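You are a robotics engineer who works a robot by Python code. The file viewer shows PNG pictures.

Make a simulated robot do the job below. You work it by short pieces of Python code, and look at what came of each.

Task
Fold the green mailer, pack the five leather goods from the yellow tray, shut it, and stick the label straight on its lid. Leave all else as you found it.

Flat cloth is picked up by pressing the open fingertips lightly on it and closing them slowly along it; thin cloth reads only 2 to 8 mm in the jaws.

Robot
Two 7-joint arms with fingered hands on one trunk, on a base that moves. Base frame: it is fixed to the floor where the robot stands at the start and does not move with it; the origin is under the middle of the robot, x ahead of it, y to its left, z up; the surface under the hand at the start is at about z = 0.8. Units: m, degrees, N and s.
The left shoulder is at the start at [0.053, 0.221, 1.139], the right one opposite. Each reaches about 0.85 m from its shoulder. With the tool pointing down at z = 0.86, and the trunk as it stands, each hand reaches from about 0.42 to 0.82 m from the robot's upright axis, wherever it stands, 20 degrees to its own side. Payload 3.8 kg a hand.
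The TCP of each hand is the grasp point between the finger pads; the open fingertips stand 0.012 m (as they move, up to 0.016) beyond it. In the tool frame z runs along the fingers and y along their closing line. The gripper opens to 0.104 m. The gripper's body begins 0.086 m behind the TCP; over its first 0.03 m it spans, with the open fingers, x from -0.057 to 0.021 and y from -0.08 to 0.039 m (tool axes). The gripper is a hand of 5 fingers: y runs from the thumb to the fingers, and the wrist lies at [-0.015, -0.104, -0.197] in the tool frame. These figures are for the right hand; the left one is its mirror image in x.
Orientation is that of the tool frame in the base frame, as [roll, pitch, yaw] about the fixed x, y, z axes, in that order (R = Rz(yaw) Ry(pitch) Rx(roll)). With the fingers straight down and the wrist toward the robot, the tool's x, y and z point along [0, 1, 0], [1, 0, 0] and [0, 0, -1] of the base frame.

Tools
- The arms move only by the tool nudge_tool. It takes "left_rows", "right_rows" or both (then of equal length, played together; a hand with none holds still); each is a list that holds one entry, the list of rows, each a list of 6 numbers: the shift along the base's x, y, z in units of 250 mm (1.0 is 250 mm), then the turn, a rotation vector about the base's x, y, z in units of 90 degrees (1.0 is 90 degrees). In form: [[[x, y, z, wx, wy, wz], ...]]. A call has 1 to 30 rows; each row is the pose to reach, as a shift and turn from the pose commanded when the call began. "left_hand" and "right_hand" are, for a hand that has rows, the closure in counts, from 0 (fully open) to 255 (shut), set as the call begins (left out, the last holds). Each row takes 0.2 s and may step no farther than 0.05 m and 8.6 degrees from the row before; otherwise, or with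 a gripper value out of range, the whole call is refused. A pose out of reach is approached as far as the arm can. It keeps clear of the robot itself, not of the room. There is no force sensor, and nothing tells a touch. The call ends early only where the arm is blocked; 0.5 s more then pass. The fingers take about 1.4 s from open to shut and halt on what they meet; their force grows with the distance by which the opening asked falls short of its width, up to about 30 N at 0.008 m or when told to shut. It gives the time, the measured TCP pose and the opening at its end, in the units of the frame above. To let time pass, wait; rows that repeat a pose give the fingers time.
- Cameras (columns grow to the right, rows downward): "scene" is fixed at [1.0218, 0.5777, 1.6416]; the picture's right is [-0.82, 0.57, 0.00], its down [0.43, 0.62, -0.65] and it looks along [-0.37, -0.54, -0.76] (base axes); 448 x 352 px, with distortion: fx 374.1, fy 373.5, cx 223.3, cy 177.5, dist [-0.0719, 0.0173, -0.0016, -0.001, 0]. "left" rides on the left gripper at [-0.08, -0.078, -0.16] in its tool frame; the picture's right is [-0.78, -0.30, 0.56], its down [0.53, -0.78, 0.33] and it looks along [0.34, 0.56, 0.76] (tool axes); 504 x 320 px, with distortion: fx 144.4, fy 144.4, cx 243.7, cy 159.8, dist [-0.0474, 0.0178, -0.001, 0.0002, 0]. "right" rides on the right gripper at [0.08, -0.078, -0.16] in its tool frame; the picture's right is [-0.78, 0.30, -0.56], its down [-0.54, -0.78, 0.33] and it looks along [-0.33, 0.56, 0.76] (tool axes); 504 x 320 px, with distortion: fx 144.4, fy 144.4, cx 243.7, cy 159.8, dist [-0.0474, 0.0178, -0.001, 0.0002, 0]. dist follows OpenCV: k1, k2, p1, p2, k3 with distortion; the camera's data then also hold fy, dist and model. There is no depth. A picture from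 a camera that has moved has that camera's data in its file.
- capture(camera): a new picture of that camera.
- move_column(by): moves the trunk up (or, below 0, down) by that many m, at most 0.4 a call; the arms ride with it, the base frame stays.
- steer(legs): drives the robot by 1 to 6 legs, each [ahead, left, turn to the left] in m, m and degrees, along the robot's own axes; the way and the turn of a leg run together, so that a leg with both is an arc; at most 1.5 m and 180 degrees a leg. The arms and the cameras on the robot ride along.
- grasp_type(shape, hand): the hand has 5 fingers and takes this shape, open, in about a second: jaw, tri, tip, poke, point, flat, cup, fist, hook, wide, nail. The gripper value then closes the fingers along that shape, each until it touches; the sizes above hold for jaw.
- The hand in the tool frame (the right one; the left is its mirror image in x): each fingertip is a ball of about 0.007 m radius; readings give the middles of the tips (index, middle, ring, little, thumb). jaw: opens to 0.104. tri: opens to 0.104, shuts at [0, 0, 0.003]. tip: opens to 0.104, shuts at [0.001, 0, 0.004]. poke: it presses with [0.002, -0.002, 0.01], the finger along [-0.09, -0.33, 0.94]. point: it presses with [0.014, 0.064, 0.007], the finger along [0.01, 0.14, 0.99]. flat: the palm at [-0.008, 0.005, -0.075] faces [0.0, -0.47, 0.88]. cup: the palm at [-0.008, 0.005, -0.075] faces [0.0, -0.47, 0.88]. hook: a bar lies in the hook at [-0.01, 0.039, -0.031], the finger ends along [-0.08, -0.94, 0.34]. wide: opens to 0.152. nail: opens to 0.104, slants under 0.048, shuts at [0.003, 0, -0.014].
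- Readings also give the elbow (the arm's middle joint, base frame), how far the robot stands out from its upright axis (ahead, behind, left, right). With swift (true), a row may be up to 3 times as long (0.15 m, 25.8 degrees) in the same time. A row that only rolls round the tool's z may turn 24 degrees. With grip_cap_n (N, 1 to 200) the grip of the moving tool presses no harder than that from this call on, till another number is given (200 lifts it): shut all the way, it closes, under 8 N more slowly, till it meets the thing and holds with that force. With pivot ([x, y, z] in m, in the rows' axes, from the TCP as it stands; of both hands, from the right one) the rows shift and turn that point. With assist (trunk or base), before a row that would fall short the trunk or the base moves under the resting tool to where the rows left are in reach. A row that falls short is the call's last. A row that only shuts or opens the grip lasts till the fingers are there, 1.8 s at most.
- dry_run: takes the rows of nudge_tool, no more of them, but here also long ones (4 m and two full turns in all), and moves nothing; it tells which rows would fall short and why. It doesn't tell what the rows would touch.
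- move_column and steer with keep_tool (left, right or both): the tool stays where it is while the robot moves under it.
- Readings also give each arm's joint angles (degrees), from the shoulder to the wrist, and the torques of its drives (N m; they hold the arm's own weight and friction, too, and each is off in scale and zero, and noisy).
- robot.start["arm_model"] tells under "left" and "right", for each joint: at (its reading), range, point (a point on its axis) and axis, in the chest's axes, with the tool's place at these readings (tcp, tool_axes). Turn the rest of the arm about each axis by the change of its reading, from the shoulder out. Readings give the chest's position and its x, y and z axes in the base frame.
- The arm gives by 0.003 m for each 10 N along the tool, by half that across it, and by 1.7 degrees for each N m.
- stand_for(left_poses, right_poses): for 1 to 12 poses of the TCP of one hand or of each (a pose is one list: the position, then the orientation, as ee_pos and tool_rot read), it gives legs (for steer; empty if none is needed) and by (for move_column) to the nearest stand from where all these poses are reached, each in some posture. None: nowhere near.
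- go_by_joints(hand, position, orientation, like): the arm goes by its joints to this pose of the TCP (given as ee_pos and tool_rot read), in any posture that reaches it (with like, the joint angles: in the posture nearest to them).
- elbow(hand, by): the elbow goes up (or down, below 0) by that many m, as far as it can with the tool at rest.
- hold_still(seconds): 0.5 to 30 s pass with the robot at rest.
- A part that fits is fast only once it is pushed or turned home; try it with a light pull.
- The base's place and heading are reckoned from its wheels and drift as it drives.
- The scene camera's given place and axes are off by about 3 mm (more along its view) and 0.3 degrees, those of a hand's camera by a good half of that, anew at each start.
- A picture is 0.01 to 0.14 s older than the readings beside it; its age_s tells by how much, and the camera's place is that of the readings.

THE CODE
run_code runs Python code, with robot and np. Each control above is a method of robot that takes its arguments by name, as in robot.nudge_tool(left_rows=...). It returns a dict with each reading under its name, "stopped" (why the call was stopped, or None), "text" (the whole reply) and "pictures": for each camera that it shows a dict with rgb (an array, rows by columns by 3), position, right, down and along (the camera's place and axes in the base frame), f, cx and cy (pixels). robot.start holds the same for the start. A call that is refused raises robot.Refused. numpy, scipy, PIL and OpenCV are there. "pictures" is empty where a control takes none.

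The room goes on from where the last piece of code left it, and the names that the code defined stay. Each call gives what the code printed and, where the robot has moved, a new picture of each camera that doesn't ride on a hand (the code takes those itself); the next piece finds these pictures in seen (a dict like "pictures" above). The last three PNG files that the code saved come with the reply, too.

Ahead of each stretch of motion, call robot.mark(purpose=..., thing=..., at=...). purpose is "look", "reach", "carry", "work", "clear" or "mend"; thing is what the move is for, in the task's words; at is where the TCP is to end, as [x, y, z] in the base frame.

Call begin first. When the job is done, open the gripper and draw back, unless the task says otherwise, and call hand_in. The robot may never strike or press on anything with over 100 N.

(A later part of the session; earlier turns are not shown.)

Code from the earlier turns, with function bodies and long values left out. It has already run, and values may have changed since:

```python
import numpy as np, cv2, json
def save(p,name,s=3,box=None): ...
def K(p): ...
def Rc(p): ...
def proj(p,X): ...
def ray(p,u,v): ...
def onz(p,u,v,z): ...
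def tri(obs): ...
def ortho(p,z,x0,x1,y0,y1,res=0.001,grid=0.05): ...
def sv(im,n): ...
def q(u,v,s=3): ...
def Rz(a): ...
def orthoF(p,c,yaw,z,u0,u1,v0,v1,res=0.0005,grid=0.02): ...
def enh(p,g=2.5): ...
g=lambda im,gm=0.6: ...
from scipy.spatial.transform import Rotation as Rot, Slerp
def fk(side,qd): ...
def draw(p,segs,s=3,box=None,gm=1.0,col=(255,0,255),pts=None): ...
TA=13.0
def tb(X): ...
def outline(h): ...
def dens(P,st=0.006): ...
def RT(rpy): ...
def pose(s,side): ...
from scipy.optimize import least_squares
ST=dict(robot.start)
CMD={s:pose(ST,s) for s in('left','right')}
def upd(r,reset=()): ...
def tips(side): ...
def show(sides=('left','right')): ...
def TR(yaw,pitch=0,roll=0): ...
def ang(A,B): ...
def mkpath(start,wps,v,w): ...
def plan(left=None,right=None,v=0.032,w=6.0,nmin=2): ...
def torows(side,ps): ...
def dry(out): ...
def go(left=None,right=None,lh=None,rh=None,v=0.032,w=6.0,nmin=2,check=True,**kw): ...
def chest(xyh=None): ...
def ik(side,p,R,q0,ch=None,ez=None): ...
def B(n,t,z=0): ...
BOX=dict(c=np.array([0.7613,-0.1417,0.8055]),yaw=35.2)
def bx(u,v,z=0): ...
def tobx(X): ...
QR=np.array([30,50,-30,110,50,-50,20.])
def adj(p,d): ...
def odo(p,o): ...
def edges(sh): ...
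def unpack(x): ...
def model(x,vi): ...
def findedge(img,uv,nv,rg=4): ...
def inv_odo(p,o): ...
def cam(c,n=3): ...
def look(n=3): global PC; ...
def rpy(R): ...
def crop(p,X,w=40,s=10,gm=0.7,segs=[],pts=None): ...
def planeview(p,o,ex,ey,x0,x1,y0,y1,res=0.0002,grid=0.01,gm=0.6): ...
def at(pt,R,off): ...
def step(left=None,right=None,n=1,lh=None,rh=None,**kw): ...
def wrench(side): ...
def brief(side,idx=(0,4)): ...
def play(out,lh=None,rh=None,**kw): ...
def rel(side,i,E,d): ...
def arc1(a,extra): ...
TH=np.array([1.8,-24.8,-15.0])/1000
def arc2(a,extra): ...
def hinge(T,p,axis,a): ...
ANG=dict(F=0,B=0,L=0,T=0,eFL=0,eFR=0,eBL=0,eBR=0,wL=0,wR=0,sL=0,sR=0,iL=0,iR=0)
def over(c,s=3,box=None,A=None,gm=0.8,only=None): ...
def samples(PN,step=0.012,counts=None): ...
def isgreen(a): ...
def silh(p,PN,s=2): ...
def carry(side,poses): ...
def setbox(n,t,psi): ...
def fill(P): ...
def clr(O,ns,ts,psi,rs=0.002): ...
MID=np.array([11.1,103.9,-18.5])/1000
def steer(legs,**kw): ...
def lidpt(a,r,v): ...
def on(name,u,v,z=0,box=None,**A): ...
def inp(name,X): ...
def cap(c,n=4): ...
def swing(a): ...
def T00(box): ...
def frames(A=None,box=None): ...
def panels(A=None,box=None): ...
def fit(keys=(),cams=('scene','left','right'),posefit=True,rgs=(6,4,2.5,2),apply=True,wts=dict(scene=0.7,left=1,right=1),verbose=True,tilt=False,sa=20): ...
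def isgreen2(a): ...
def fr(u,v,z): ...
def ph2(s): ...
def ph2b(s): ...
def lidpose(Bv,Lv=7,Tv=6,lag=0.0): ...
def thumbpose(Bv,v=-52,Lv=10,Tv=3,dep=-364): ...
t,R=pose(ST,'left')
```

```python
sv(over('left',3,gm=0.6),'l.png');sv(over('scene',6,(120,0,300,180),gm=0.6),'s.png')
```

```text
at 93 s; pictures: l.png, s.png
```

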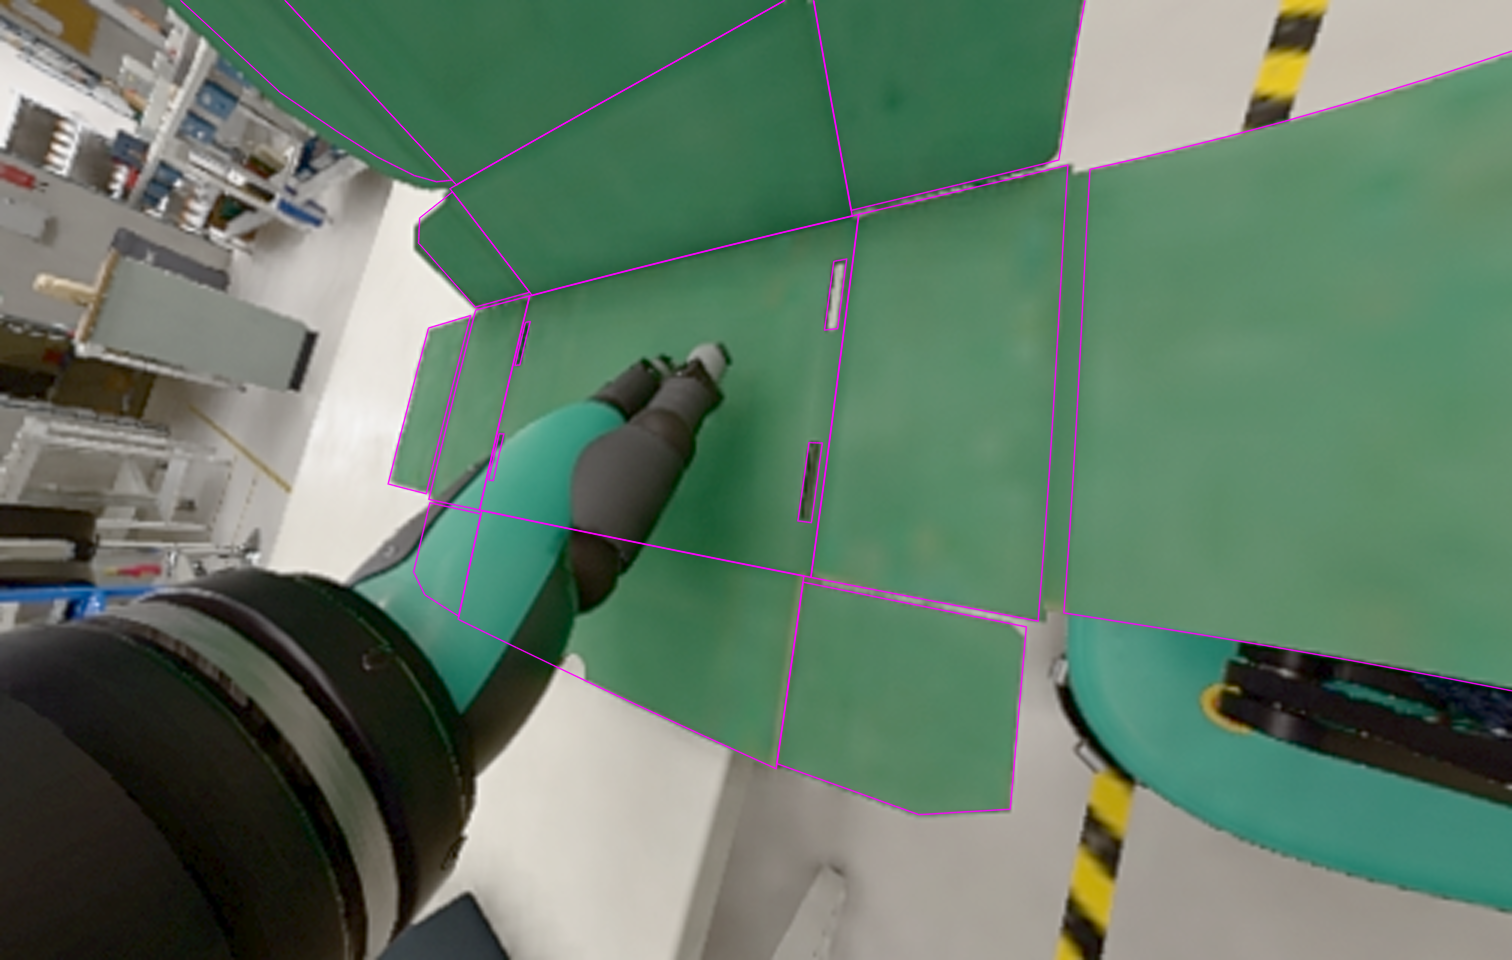

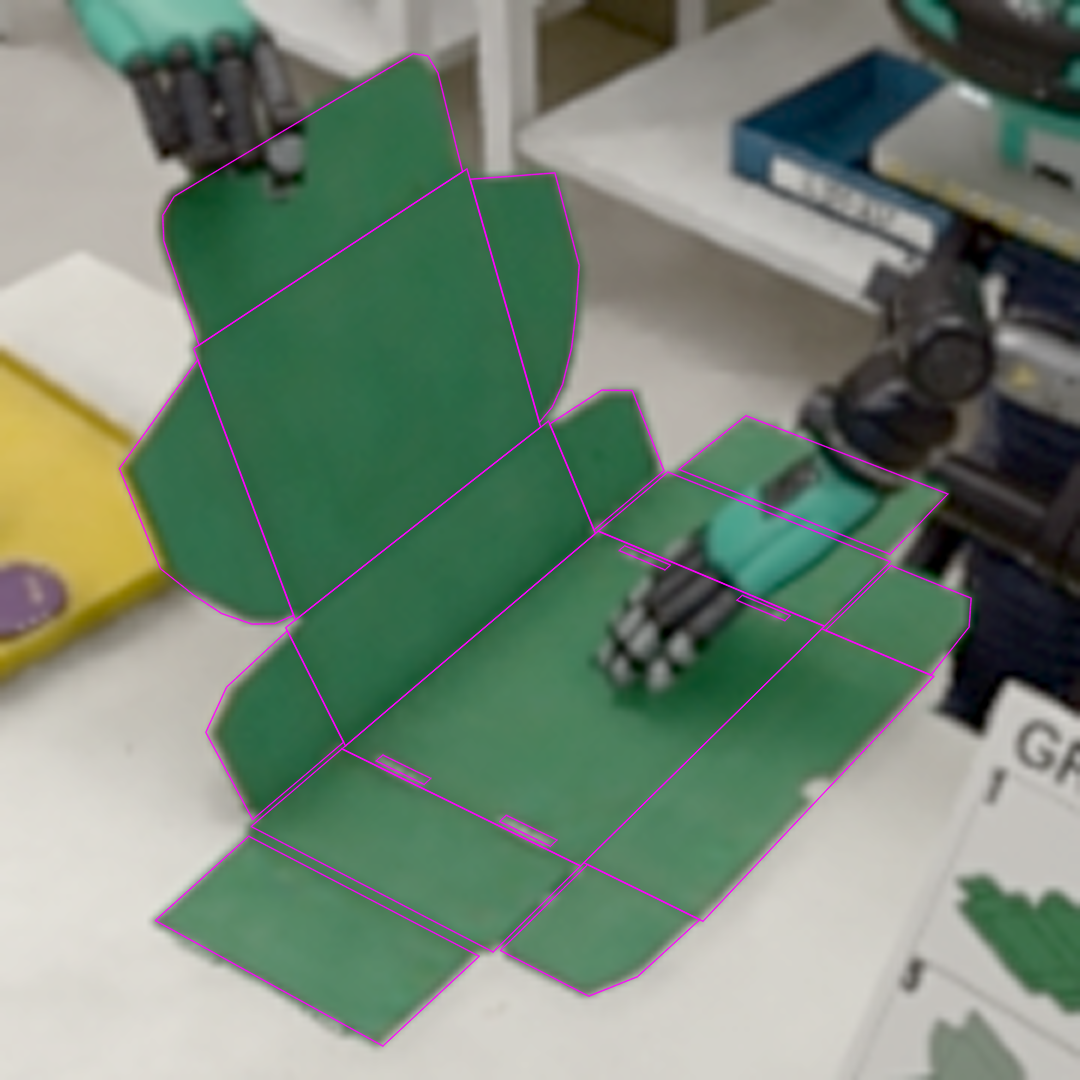

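```python
HIST=[]
def look(n=3):
    global PC
    PC={c:cam(c,n) for c in['scene','left','right']}; HIST.append((dict(ST),PC)); return PC
go(right=[thumbpose(50,dep=-370)],v=0.024)
look(3); ANG.update(B=58,L=4,T=2); fit(['B','L'],rgs=(14,8,4,3,2),cams=['scene','left']);fit(['B','L','T'],rgs=(3,2),sa=5); print('thumb',inp('T',tips('right')[4]),'index',inp('T',tips('right')[0]))
sv(over('right'),'r.png');sv(over('scene',6,(100,0,300,180),gm=0.6),'s.png')
```

```text
dry(4 rows): every row is in reach
fit tbl [ 0.388  -0.3578  0.803 ] psi 97.70 pitch 0.0 roll 0.0 {'B': '56.0±0.7', 'L': '0.8±1.2'} n [125, 67] med px 0.30
fit tbl [ 0.388  -0.3581  0.803 ] psi 97.67 pitch 0.0 roll 0.0 {'B': '55.5±0.6', 'L': '0.8±1.0', 'T': '3.6±1.7'} n [126, 66, 77] med px 0.28
thumb [-370.6265  -50.7715  -10.1634] index [-378.3919  -65.5292   42.4584]
at 95 s; pictures: scene, r.png, s.png
```

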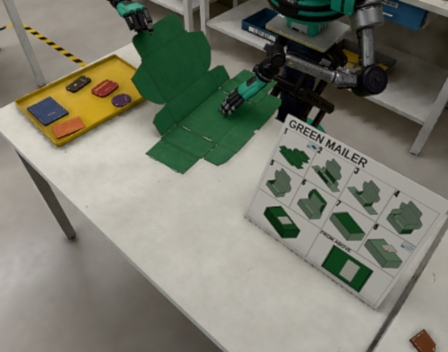

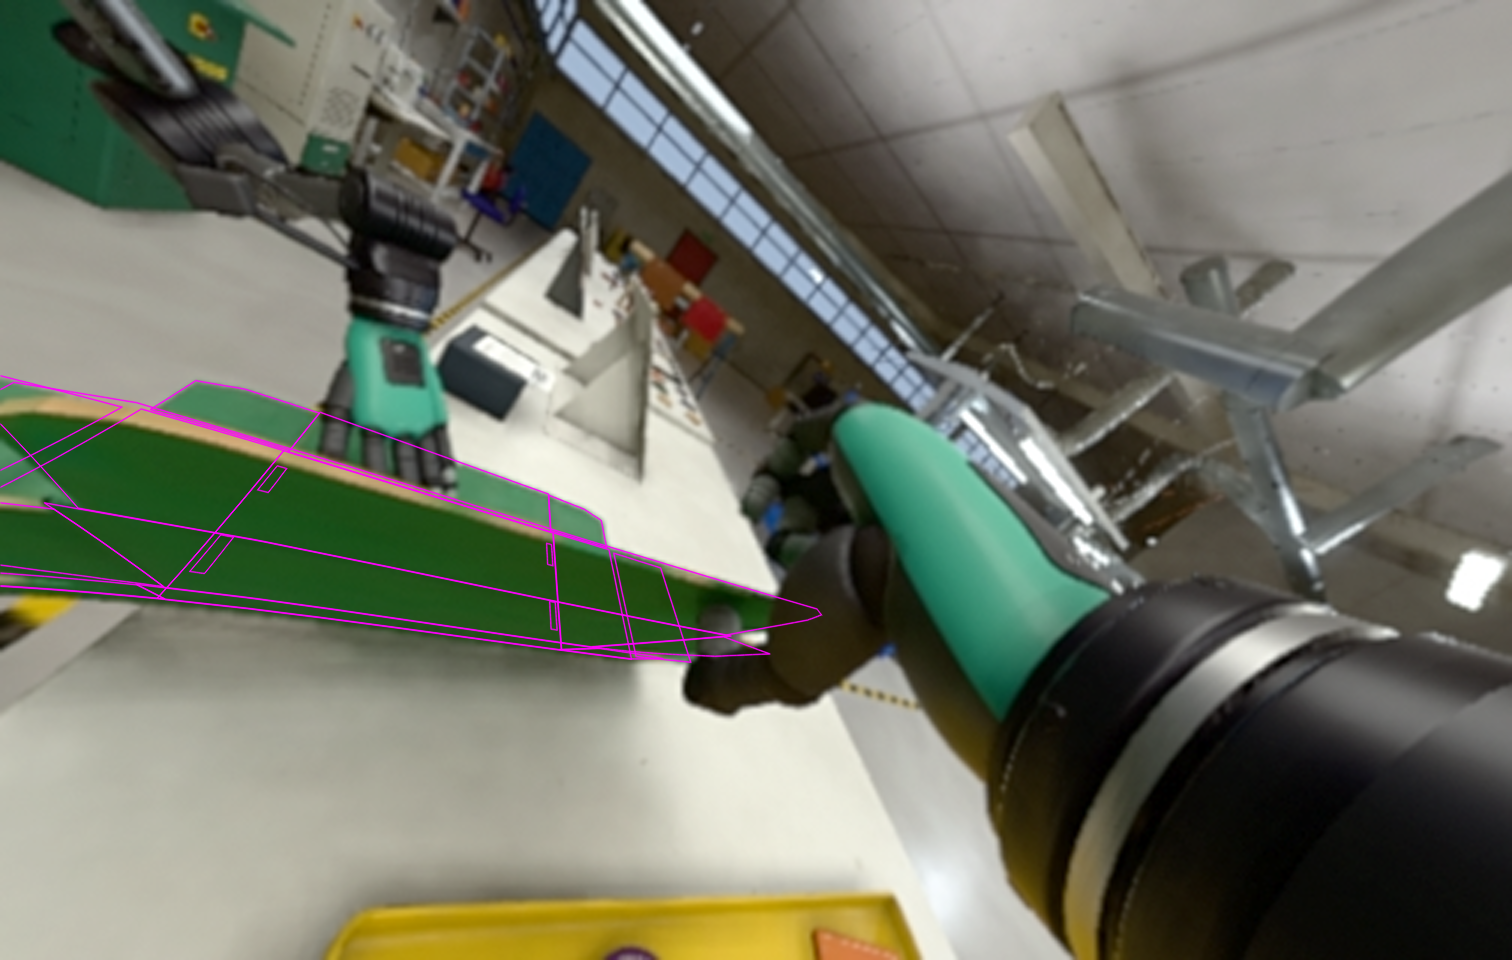

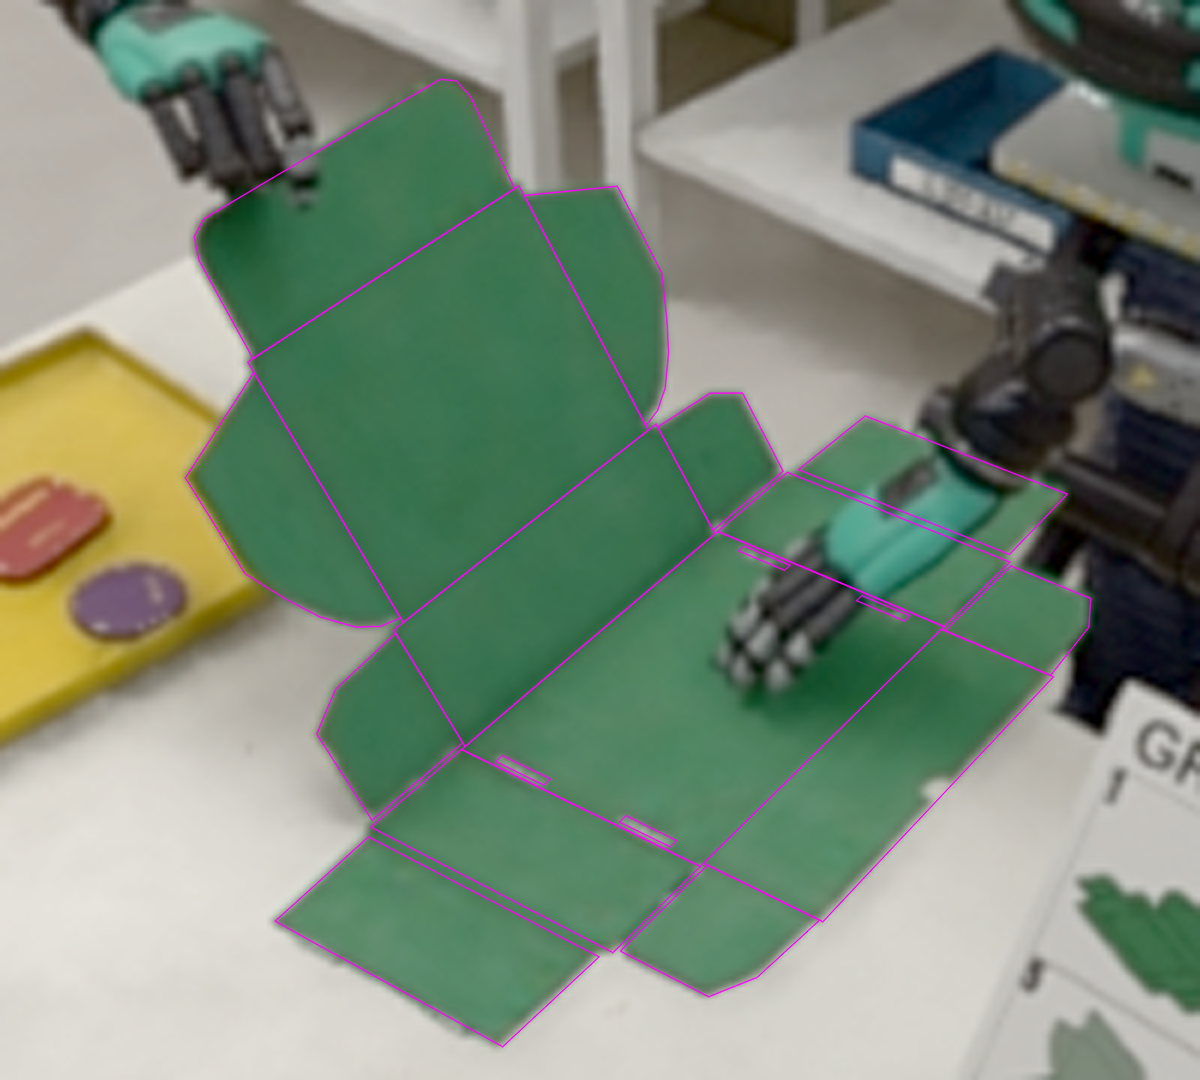

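```python
U=Rz(BOX['yaw'])@np.array([1,0,0.]);V=Rz(BOX['yaw'])@np.array([0,1,0.])
def tp2(Bv,v,dep,dz=0):
    X=on('T',dep,v,-7.5+dz,B=Bv,L=0,T=2); return at(X,Rz(-(55-Bv)*0.6)@CMD['right'][1],TH)
robot.mark(purpose='clear',thing='green mailer lid',at=list(map(float,tp2(30,30,-425)[0])))
wp=[tp2(47,-30,-372),tp2(39,-5,-374),tp2(32,20,-376)]
go(right=wp,v=0.024)
look(2); ANG.update(B=34,L=0,T=2); fit(['B','L'],rgs=(14,8,4,3,2),cams=['scene','left']); print('thumb',inp('T',tips('right')[4]),'index',inp('T',tips('right')[0]))
sv(over('right'),'r.png');sv(over('scene',5,(60,0,300,200),gm=0.6),'s.png')
```

```text
dry(8 rows): every row is in reach
fit tbl [ 0.3879 -0.3579  0.803 ] psi 97.69 pitch 0.0 roll 0.0 {'B': '34.6±0.5', 'L': '-0.6±0.8'} n [133, 67] med px 0.30
thumb [-377.9799   21.3223  -21.8344] index [-368.0906   -1.9291   21.6801]
at 97 s; pictures: scene, r.png, s.png
```

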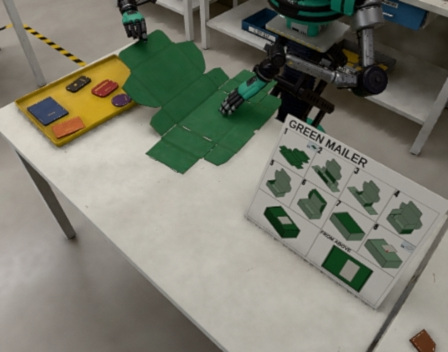

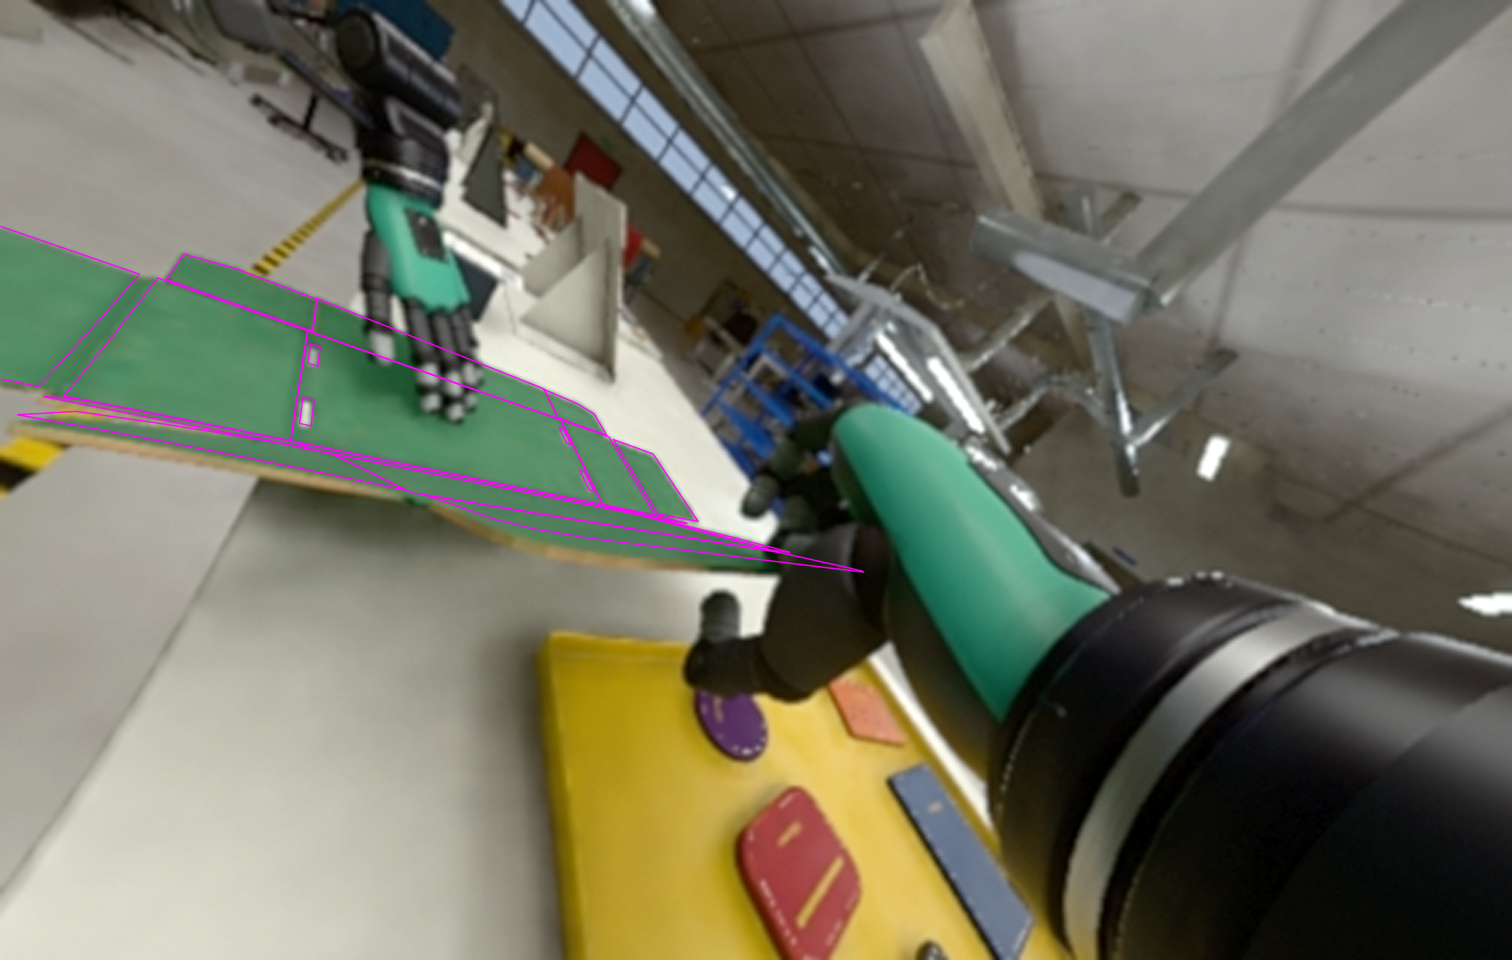

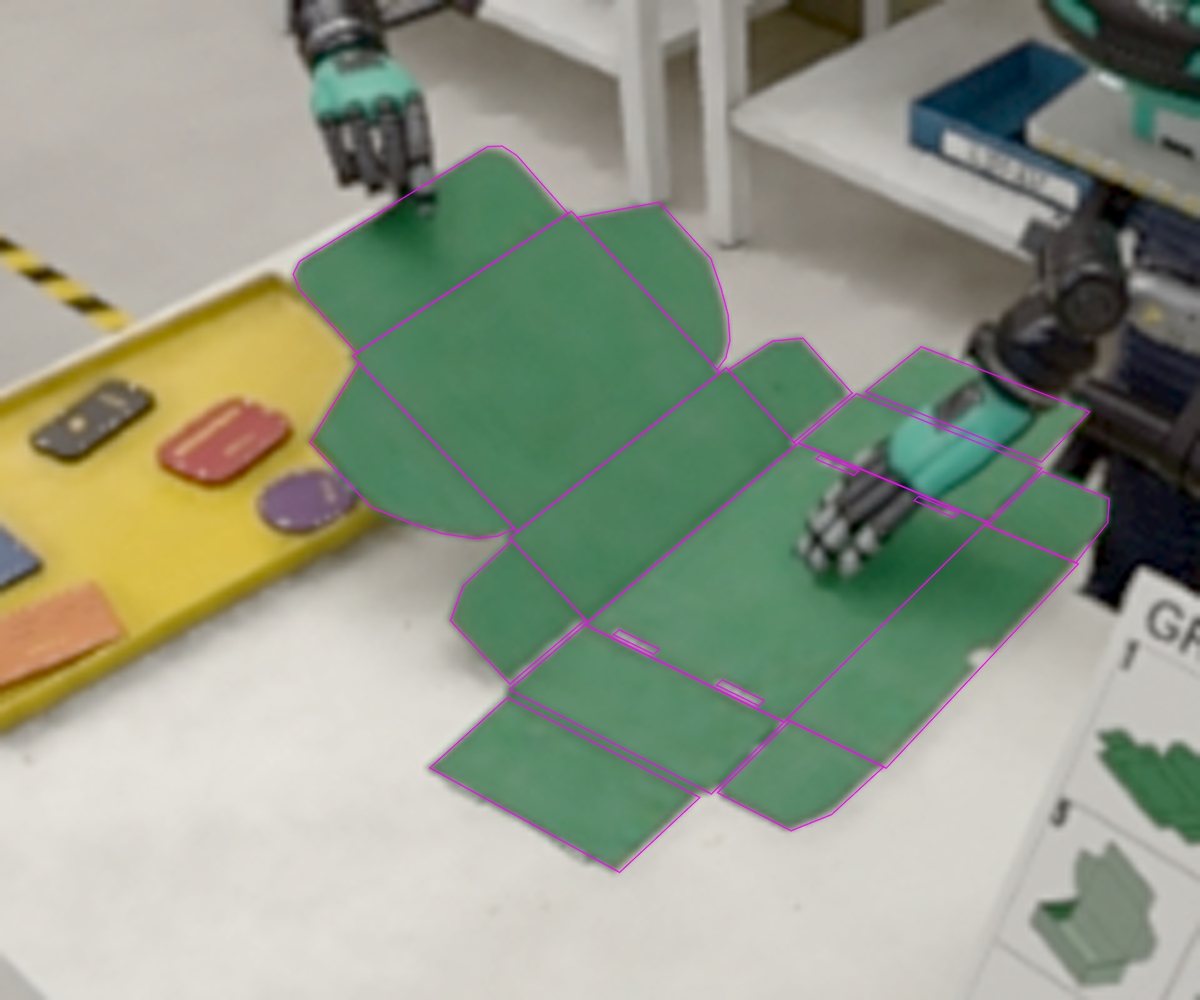

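```python
ANG.update(B=34.5,L=0,T=1)
Rw=TR(TA+42,35); dw=Rz(TA+42)@np.array([1,0,0.])
W0=on('wL',-258,164,-13)
nrm=(on('wL',-258,164,1)-on('wL',-258,164,0))*1000
def alongplane(d): d=d-nrm*(d@nrm); return d/np.linalg.norm(d)
dwp=alongplane(dw); print(tb(W0),dwp, 'index height over wing',inp('wL',at(W0,Rw,TH)[0]+Rw@np.array([1.7,23.9,-12.8])/1000))
RLh=TR(TA-62,-12)
robot.mark(purpose='reach',thing='green mailer lid wing',at=list(map(float,at(W0,Rw,TH)[0])))
Rn=CMD['right'][1]
out=plan(left=[(CMD['left'][0]+[0,0,0.020],None),at(bx(-46,14,16),RLh,MID),at(bx(-49,14,7),RLh,MID)+(0.01,),at(bx(-49,14,-2),RLh,MID)+(0.006,)],
 right=[at(on('T',-420,40,-14),Rn,TH),at(on('T',-425,130,-5),TR(TA+52,32),TH),at(on('wL',-320,225,-8),Rw,TH),at(W0-dwp*0.055,Rw,TH),at(W0,Rw,TH)+(0.015,)])
for p,R in out['right']: print(inp('wL',p+R@TH).round(0),inp('wL',p+R@np.array([1.7,23.9,-12.8])/1000).round(0))
dry(out)
```

```text
[ 0.2565 -0.6117  0.8926] [ 0.6734  0.6803 -0.2895] index height over wing [-253.7534  130.4638   22.1259]
[-393.   25.  -14.] [-381.    4.   28.]
[-419.   38.  -11.] [-407.   17.   31.]
[-428.   62.  -11.] [-417.   37.   29.]
[-430.   99.   -8.] [-419.   72.   30.]
[-424.  132.   -3.] [-414.  102.   34.]
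[-409.  161.    0.] [-399.  130.   37.]
[-384.  190.    1.] [-377.  158.   37.]
[-356.  214.   -2.] [-350.  181.   34.]
[-330.  225.   -6.] [-325.  192.   29.]
[-303.  219.  -11.] [-298.  186.   24.]
[-280.  209.  -13.] [-276.  175.   22.]
[-268.  198.  -12.] [-263.  164.   23.]
[-259.  185.  -11.] [-255.  151.   24.]
[-257.  171.  -12.] [-253.  138.   23.]
[-258.  164.  -13.] [-254.  130.   22.]
dry(15 rows): every row is in reach
at 97 s; pictures: scene
```

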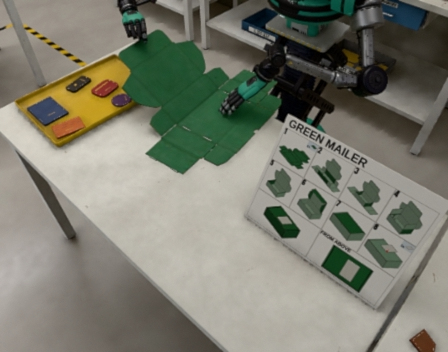

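```python
go(left=[(CMD['left'][0]+[0,0,0.019],None),at(bx(-44,14,15),RLh,MID),at(bx(-49,14,7),RLh,MID)+(0.01,),at(bx(-49,14,-2),RLh,MID)+(0.007,)],v=0.025)
brief('left',(0,1,2))
W0=on('wL',-258,164,-16)
go(right=[at(on('T',-420,40,-18),Rn,TH),at(on('T',-425,130,-10),TR(TA+52,32),TH),at(on('wL',-320,225,-12),Rw,TH),at(W0-dwp*0.055,Rw,TH),at(W0,Rw,TH)+(0.015,)])
look(2); fit(['B','L','wL'],rgs=(8,4,3,2)); print('thumb',inp('wL',tips('right')[4]),'index',inp('wL',tips('right')[0]),'pivot',tobx(tips('left')[1]),tb(tips('left')[1]))
sv(over('right'),'r.png');sv(over('scene',5,(60,0,300,200),gm=0.6),'s.png')
```

```text
dry(7 rows): every row is in reach
left z 0.8083 err [-1.1  0.6  3.8] deg 1.1 F [-1.5  4.9 19.3] tips [[-11.5, 95.7, -25.4], [11.1, 108.1, -22.4], [33.3, 96.6, -23.7]]
dry(15 rows): every row is in reach
fit tbl [ 0.3856 -0.356   0.803 ] psi 97.94 pitch 0.0 roll 0.0 {'B': '32.4±0.2', 'L': '-0.1±0.4', 'wL': '-1.5±0.4'} n [127, 77, 62] med px 0.44
thumb [-261.5094  164.0771   -9.6401] index [-256.9851  128.0249   25.1695] pivot [-55.3588  11.4176   4.5372] [ 0.382  -0.4124  0.8075]
at 102 s; pictures: scene, r.png, s.png
```

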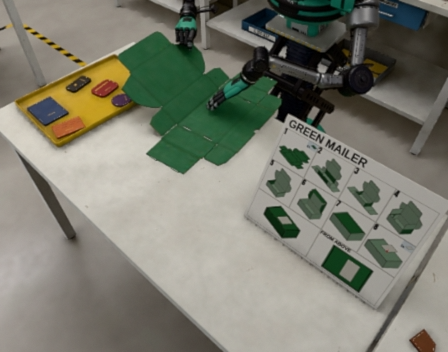

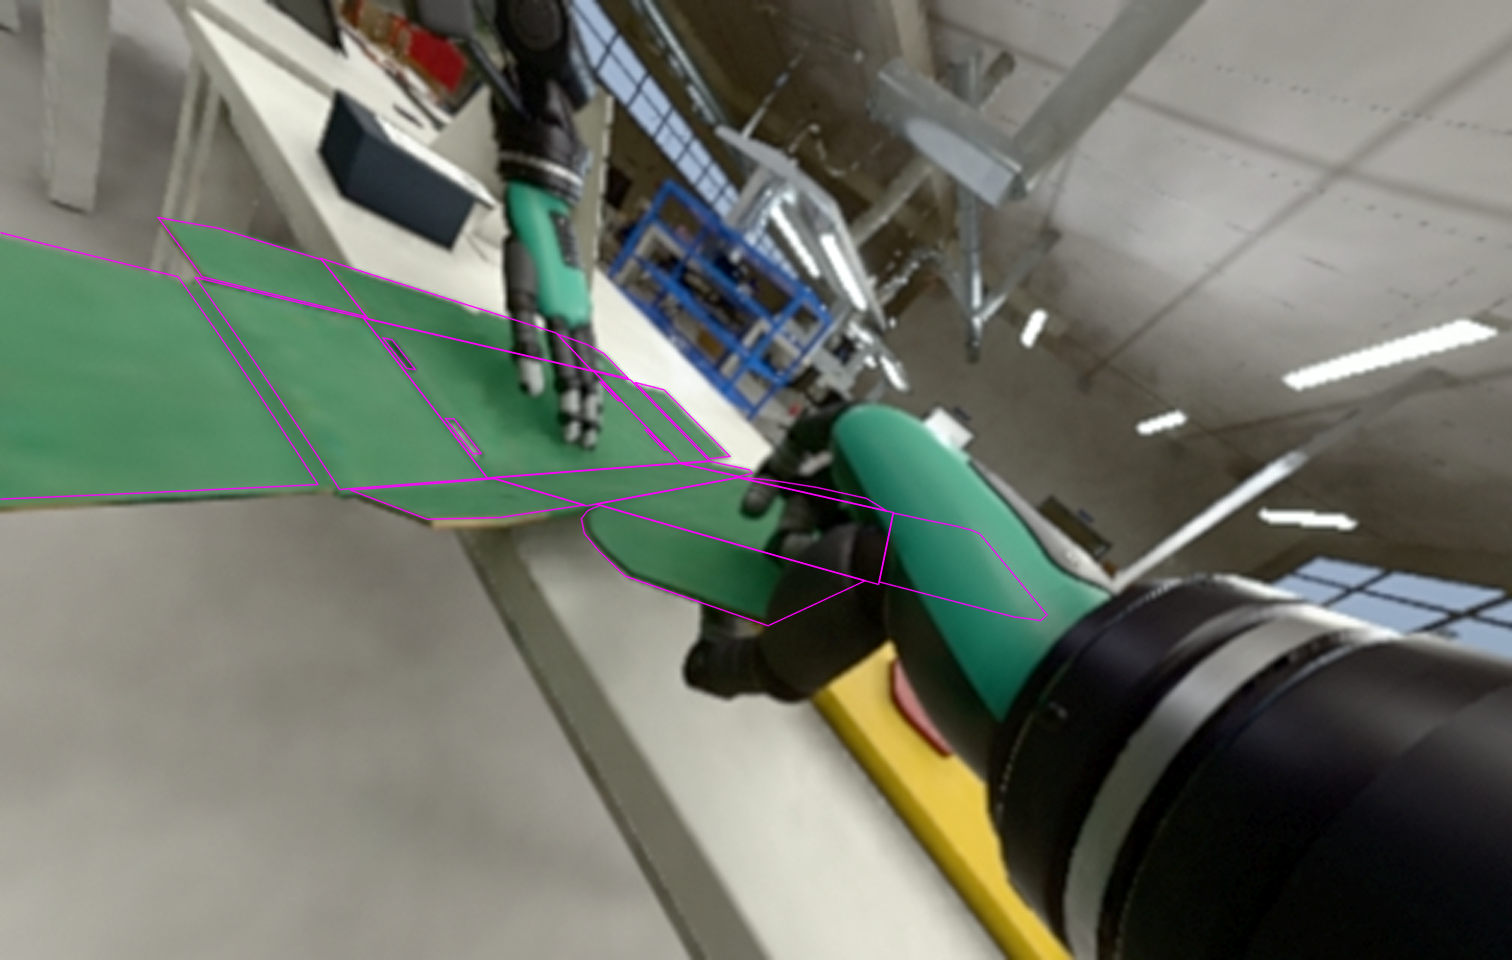

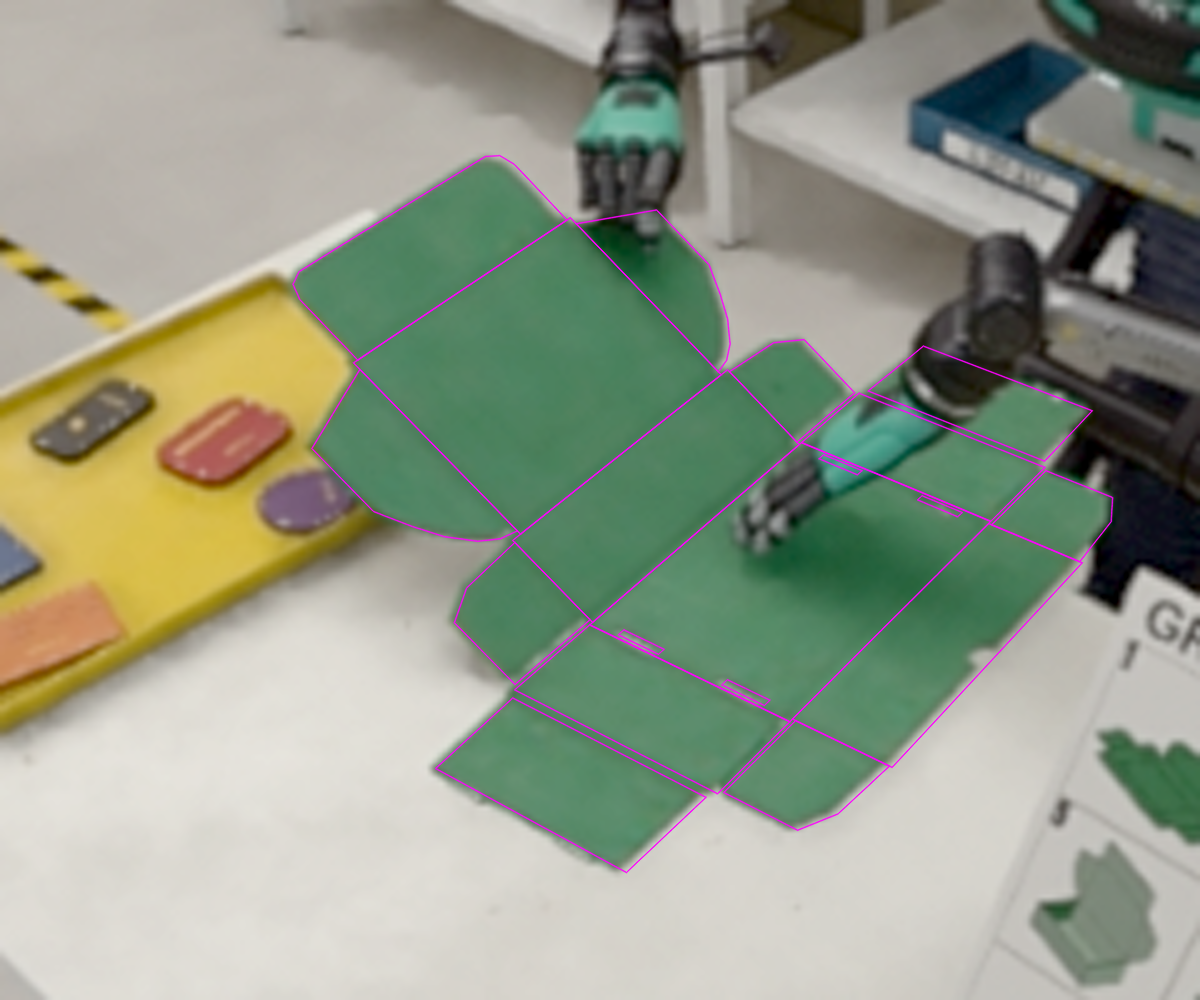

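```python
piv=tips('left')[1].copy(); pL0=CMD['left'][0]+CMD['left'][1]@MID; th0=on('wL',-256,157,-2); psi0=BOX['yaw']-TA; c0=BOX['c'].copy()
def sw(a):
    d=B(0,0.018*min(1,a/45.))
    return at(pL0+d,TR(TA-62-14*a/80,-12),MID),at(piv+d+Rz(a)@(th0-piv)+[0,0,0.012*min(1,a/30.)],TR(TA+42+22*a/80,35),TH),piv+d+Rz(a)@(c0-piv)
robot.mark(purpose='carry',thing='green mailer: turn its front toward me',at=list(map(float,sw(80)[1][0])))
aa=list(range(2,81,9)); dry(plan(left=[sw(a)[0] for a in aa],right=[sw(a)[1] for a in aa]))
aa=[3,12,23,34,45]
go(left=[sw(a)[0] for a in aa],right=[sw(a)[1] for a in aa],v=0.018)
BOX['c']=sw(45)[2];BOX['c'][2]=0.803;BOX['yaw']+=43;ANG['B']=37
look(2); fit(['B','L','wL'],rgs=(12,8,4,3,2)); print('thumb',inp('wL',tips('right')[4]),'index',inp('wL',tips('right')[0]),'pivot',tobx(tips('left')[1]),tb(tips('left')[1]))
sv(over('right'),'r.png');sv(over('scene',5,(60,0,300,200),gm=0.6),'s.png')
```

```text
dry(11 rows): right hand would fall short: row 3, 4, 5, 6, 7, 8, 9, 10, 11 (row 3: joint 3, 5 at its end (1 is at the shoulder); short by 0.021 m and 1.0 degrees; another posture of the arm reaches the last pose; with assist the robot looks for a place from which the rows are in reach)
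dry(11 rows): right hand would fall short: row 4, 5, 6, 7, 8, 9, 10, 11 (row 4: joint 3, 5 at its end (1 is at the shoulder); short by 0.01 m and 1.0 degrees; another posture of the arm reaches the last pose; with assist the robot looks for a place from which the rows are in reach)
Traceback (most recent call last):
  File "code62", line 9, in <module>
    go(left=[sw(a)[0] for a in aa],right=[sw(a)[1] for a in aa],v=0.018)
    ~~^^^^^^^^^^^^^^^^^^^^^^^^^^^^^^^^^^^^^^^^^^^^^^^^^^^^^^^^^^^^^^^^^^
  File "code10", line 66, in go
    if check and not dry(out): raise RuntimeError('would fall short')
                               ^^^^^^^^^^^^^^^^^^^^^^^^^^^^^^^^^^^^^^
RuntimeError: would fall short
at 102 s; pictures: scene
```

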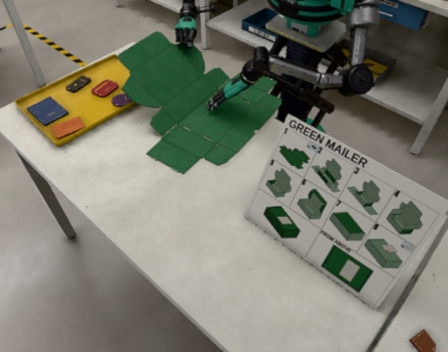

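```python
show()
for ez in[0.92,0.97,1.02,1.07,1.12]:
    p,R=CMD['right']; qd,e,pts=ik('right',p,R,QR,ez=ez); print(ez,qd.round(0),round(e,1),tb(pts[3]))
    p,R=sw(40)[1]; qd,e,pts=ik('right',p,R,qd,ez=ez); print('   ',qd.round(0),round(e,1),tb(pts[3]))
```

```text
t 102.5 stopped None base [-0.0554, -0.4028, 13.0] chest [-0.0399, -0.4005, 1.145]
left flat pos [ 0.3858 -0.2404  0.8084] rot [-169.2, -0.4, 41.1] err_mm [ 0.7 -0.5  3.9] deg 1.3 gap 0.0
   q [42.2, 28.7, -42.2, 106.1, 51.0, -84.3, -13.3] elbow [0.0823, -0.0211, 0.93] tq [9.07, 1.69, 3.58, 3.51, 0.0, -0.25, 0.05]
   tips [[-11.5, 95.7, -25.4], [10.0, 107.2, -19.5], [33.3, 96.6, -23.7], [55.3, 76.3, -37.2], [-41.6, 55.1, -47.4]]
right nail pos [ 0.4074 -0.519   0.8921] rot [145.2, 0.0, 145.2] err_mm [ 1.2 -1.7  0. ] deg 0.3 gap 0.0357
   q [115.1, 104.2, -134.1, 132.6, 149.0, -8.2, -84.3] elbow [0.0731, -0.8954, 1.108] tq [4.53, -2.36, 5.82, 2.54, 0.2, 0.13, -0.05]
   tips [[1.4, 24.3, -14.1], [-8.7, -3.8, -47.0], [-24.5, -6.7, -54.3], [-37.2, -8.4, -61.0], [2.2, -26.0, -15.2]]
0.92 [ 130.  109. -147.  133.  -56.   11.  118.] 0.2 [-0.1425 -0.884   1.0772]
    [ 27.  45. -10.  94. -79.  53. 125.] 0.0 [ 0.0042 -0.8053  0.949 ]
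0.97 [ 130.  109. -147.  133.  -56.   11.  118.] 0.1 [-0.1424 -0.884   1.0773]
    [ 30.  53. -19.  94. -69.  45. 122.] 0.0 [ 0.0039 -0.8299  0.9791]
1.02 [ 130.  109. -147.  133.  -56.   11.  117.] 0.1 [-0.1422 -0.884   1.0774]
    [ 41.  64. -39.  94. -51.  36. 113.] 0.0 [ 0.0094 -0.8563  1.0301]
1.07 [ 111.  103. -132.  133.  -16.    7.   81.] 0.0 [-0.1258 -0.8919  1.1107]
    [ 66.  71. -71.  94. -28.  29.  99.] 0.0 [ 0.0204 -0.8681  1.0804]
1.12 [  78.  100. -101.  133.   37.    8.   32.] 0.0 [-0.1086 -0.895   1.1409]
    [  95.   71. -107.   94.   -3.   27.   81.] 0.0 [ 0.0338 -0.8683  1.1233]
at 102 s; pictures: none, as the robot has not moved
```

```python
def selfmotion(side,p,R,q0,j=0,vals=()):
    c,A=chest(); pc=A.T@(np.array(p)-c); Rcn=A.T@R; qd=np.array(q0,float); o=[]
    for v_ in vals:
        def f(x):
            t,Rt,pts,_=fk(side,x); return np.concatenate([(t-pc)*1000,Rot.from_matrix(Rt@Rcn.T).as_rotvec()*200,[(x[j]-v_)]])
        s=least_squares(f,qd,max_nfev=60); qd=s.x; o.append((qd.copy(),A@fk(side,qd)[2][3]+c,np.linalg.norm(s.fun)))
    return o
for qd,e,err in selfmotion('right',*CMD['right'],ST['right_joint angles'],0,range(115,-30,-12)): print(qd.round(0),tb(e),round(err,2))
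def sw(a,p0=20,p1=30,y0=50,y1=70):
    d=B(0,0.018*min(1,a/45.))
    return at(pL0+d,TR(TA-62-14*a/80,-12),MID),at(piv+d+Rz(a)@(th0-piv)+[0,0,0.012*min(1,a/30.)],TR(TA+y0+(y1-y0)*a/80,p0+(p1-p0)*a/80),TH),piv+d+Rz(a)@(c0-piv)
for kw in[dict(),dict(p0=15,p1=25,y0=40,y1=55),dict(p0=18,p1=35,y0=30,y1=45),dict(p0=25,p1=35,y0=60,y1=80)]:
    aa=list(range(2,81,9)); print(kw); dry(plan(right=[sw(a,**kw)[1] for a in aa]))
```

```text
[ 115.  104. -135.  133.  155.   -7.  -91.] [-0.1284 -0.8911  1.1059] 0.0
[ 103.  101. -124.  133.  182.   -7. -116.] [-0.1206 -0.8933  1.1203] 0.0
[  91.  100. -113.  133.  202.   -7. -135.] [-0.1143 -0.8944  1.1313] 0.0
[  79.  100. -102.  133.  216.   -8. -148.] [-0.1089 -0.895   1.1404] 0.0
[  67.   99.  -91.  133.  226.   -9. -157.] [-0.1037 -0.8951  1.1487] 0.0
[  55.  100.  -80.  133.  233.  -11. -163.] [-0.0985 -0.895   1.1569] 0.0
[  43.  100.  -68.  133.  240.  -12. -169.] [-0.0927 -0.8944  1.1656] 0.0
[  31.  101.  -57.  133.  246.  -14. -173.] [-0.0857 -0.8934  1.1757] 0.0
[  19.  103.  -47.  133.  251.  -17. -177.] [-0.0763 -0.8912  1.1884] 0.0
[   7.  107.  -37.  133.  257.  -21. -181.] [-0.0624 -0.8867  1.2063] 0.0
[  -5.  113.  -28.  133.  264.  -28. -184.] [-0.0383 -0.8754  1.2338] 0.0
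[ -17.  127.  -22.  133.  272.  -41. -184.] [ 0.0078 -0.843   1.2763] 0.0
[ -29.  149.  -21.  133.  283.  -63. -181.] [ 0.0831 -0.7599  1.3172] 0.0
{}
dry(13 rows): every row is in reach
{'p0': 15, 'p1': 25, 'y0': 40, 'y1': 55}
dry(14 rows): every row is in reach
{'p0': 18, 'p1': 35, 'y0': 30, 'y1': 45}
dry(14 rows): right hand would fall short: row 11, 12, 13, 14 (row 11: joint 1, 5 at its end (1 is at the shoulder); short by 0.03 m and 3.0 degrees; another posture of the arm reaches the last pose; with assist the robot looks for a place from which the rows are in reach)
{'p0': 25, 'p1': 35, 'y0': 60, 'y1': 80}
dry(14 rows): right hand would fall short: row 14 (row 14: the arm is stretched; short by 0.013 m and 1.0 degrees; the last pose is in reach with the trunk moved by -0.15 m; with assist the robot looks for a place from which the rows are in reach)
at 102 s; pictures: scene
```

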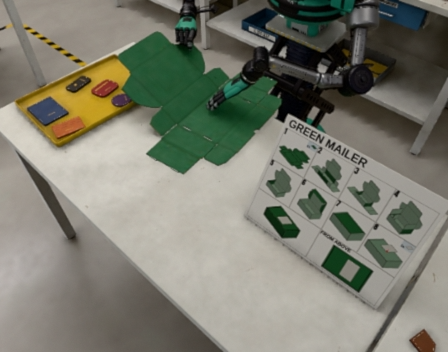

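```python
aa=[2,12,23,34,45]
go(left=[sw(a)[0] for a in aa],right=[sw(a)[1] for a in aa],v=0.018)
BOX['c']=sw(45)[2];BOX['c'][2]=0.803;BOX['yaw']+=44;ANG['B']=37
show()
look(2); fit(['B','L','wL'],rgs=(12,8,4,3,2)); print('thumb',inp('wL',tips('right')[4]),'index',inp('wL',tips('right')[0]),'pivot',tobx(tips('left')[1]),tb(tips('left')[1]))
sv(over('right'),'r.png');sv(over('scene',5,(60,0,300,200),gm=0.6),'s.png')
```

```text
dry(14 rows): every row is in reach
t 105.8 stopped None base [-0.0554, -0.4028, 13.0] chest [-0.04, -0.4008, 1.1461]
left flat pos [ 0.391  -0.2125  0.8061] rot [-168.8, -0.3, 33.6] err_mm [-0.7 -0.1  1.6] deg 1.0 gap 0.0
   q [43.6, 30.8, -40.8, 102.2, 57.6, -84.2, -25.0] elbow [0.0835, -0.0084, 0.9403] tq [10.11, 0.88, 3.77, 4.18, 0.21, 0.09, 0.03]
   tips [[-11.5, 95.7, -25.4], [8.9, 107.2, -22.1], [33.3, 96.6, -23.7], [55.3, 76.3, -37.2], [-41.6, 55.1, -47.4]]
right nail pos [ 0.5725 -0.4767  0.9034] rot [154.2, -0.1, 164.7] err_mm [ 1.3 -1.2  0.8] deg 0.5 gap 0.0341
   q [83.8, 62.8, -86.9, 83.5, 145.0, -41.4, -74.4] elbow [0.2562, -0.8134, 1.0991] tq [12.52, 1.75, 7.71, 1.22, 0.78, 0.2, 0.11]
   tips [[1.4, 24.3, -14.1], [-8.7, -3.8, -47.0], [-25.4, -7.0, -55.3], [-37.2, -8.4, -61.0], [0.4, -25.3, -14.6]]
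fit tbl [ 0.3565 -0.3401  0.803 ] psi 139.36 pitch 0.0 roll 0.0 {'B': '35.0±0.4', 'L': '-1.4±0.6', 'wL': '7.0±0.5'} n [124, 63, 56] med px 0.49
thumb [-272.1274  158.3588  -10.7546] index [-275.0662  117.9172   17.8329] pivot [-53.1446  25.8193   4.0038] [ 0.38   -0.3943  0.807 ]
at 106 s; pictures: scene, r.png, s.png
```

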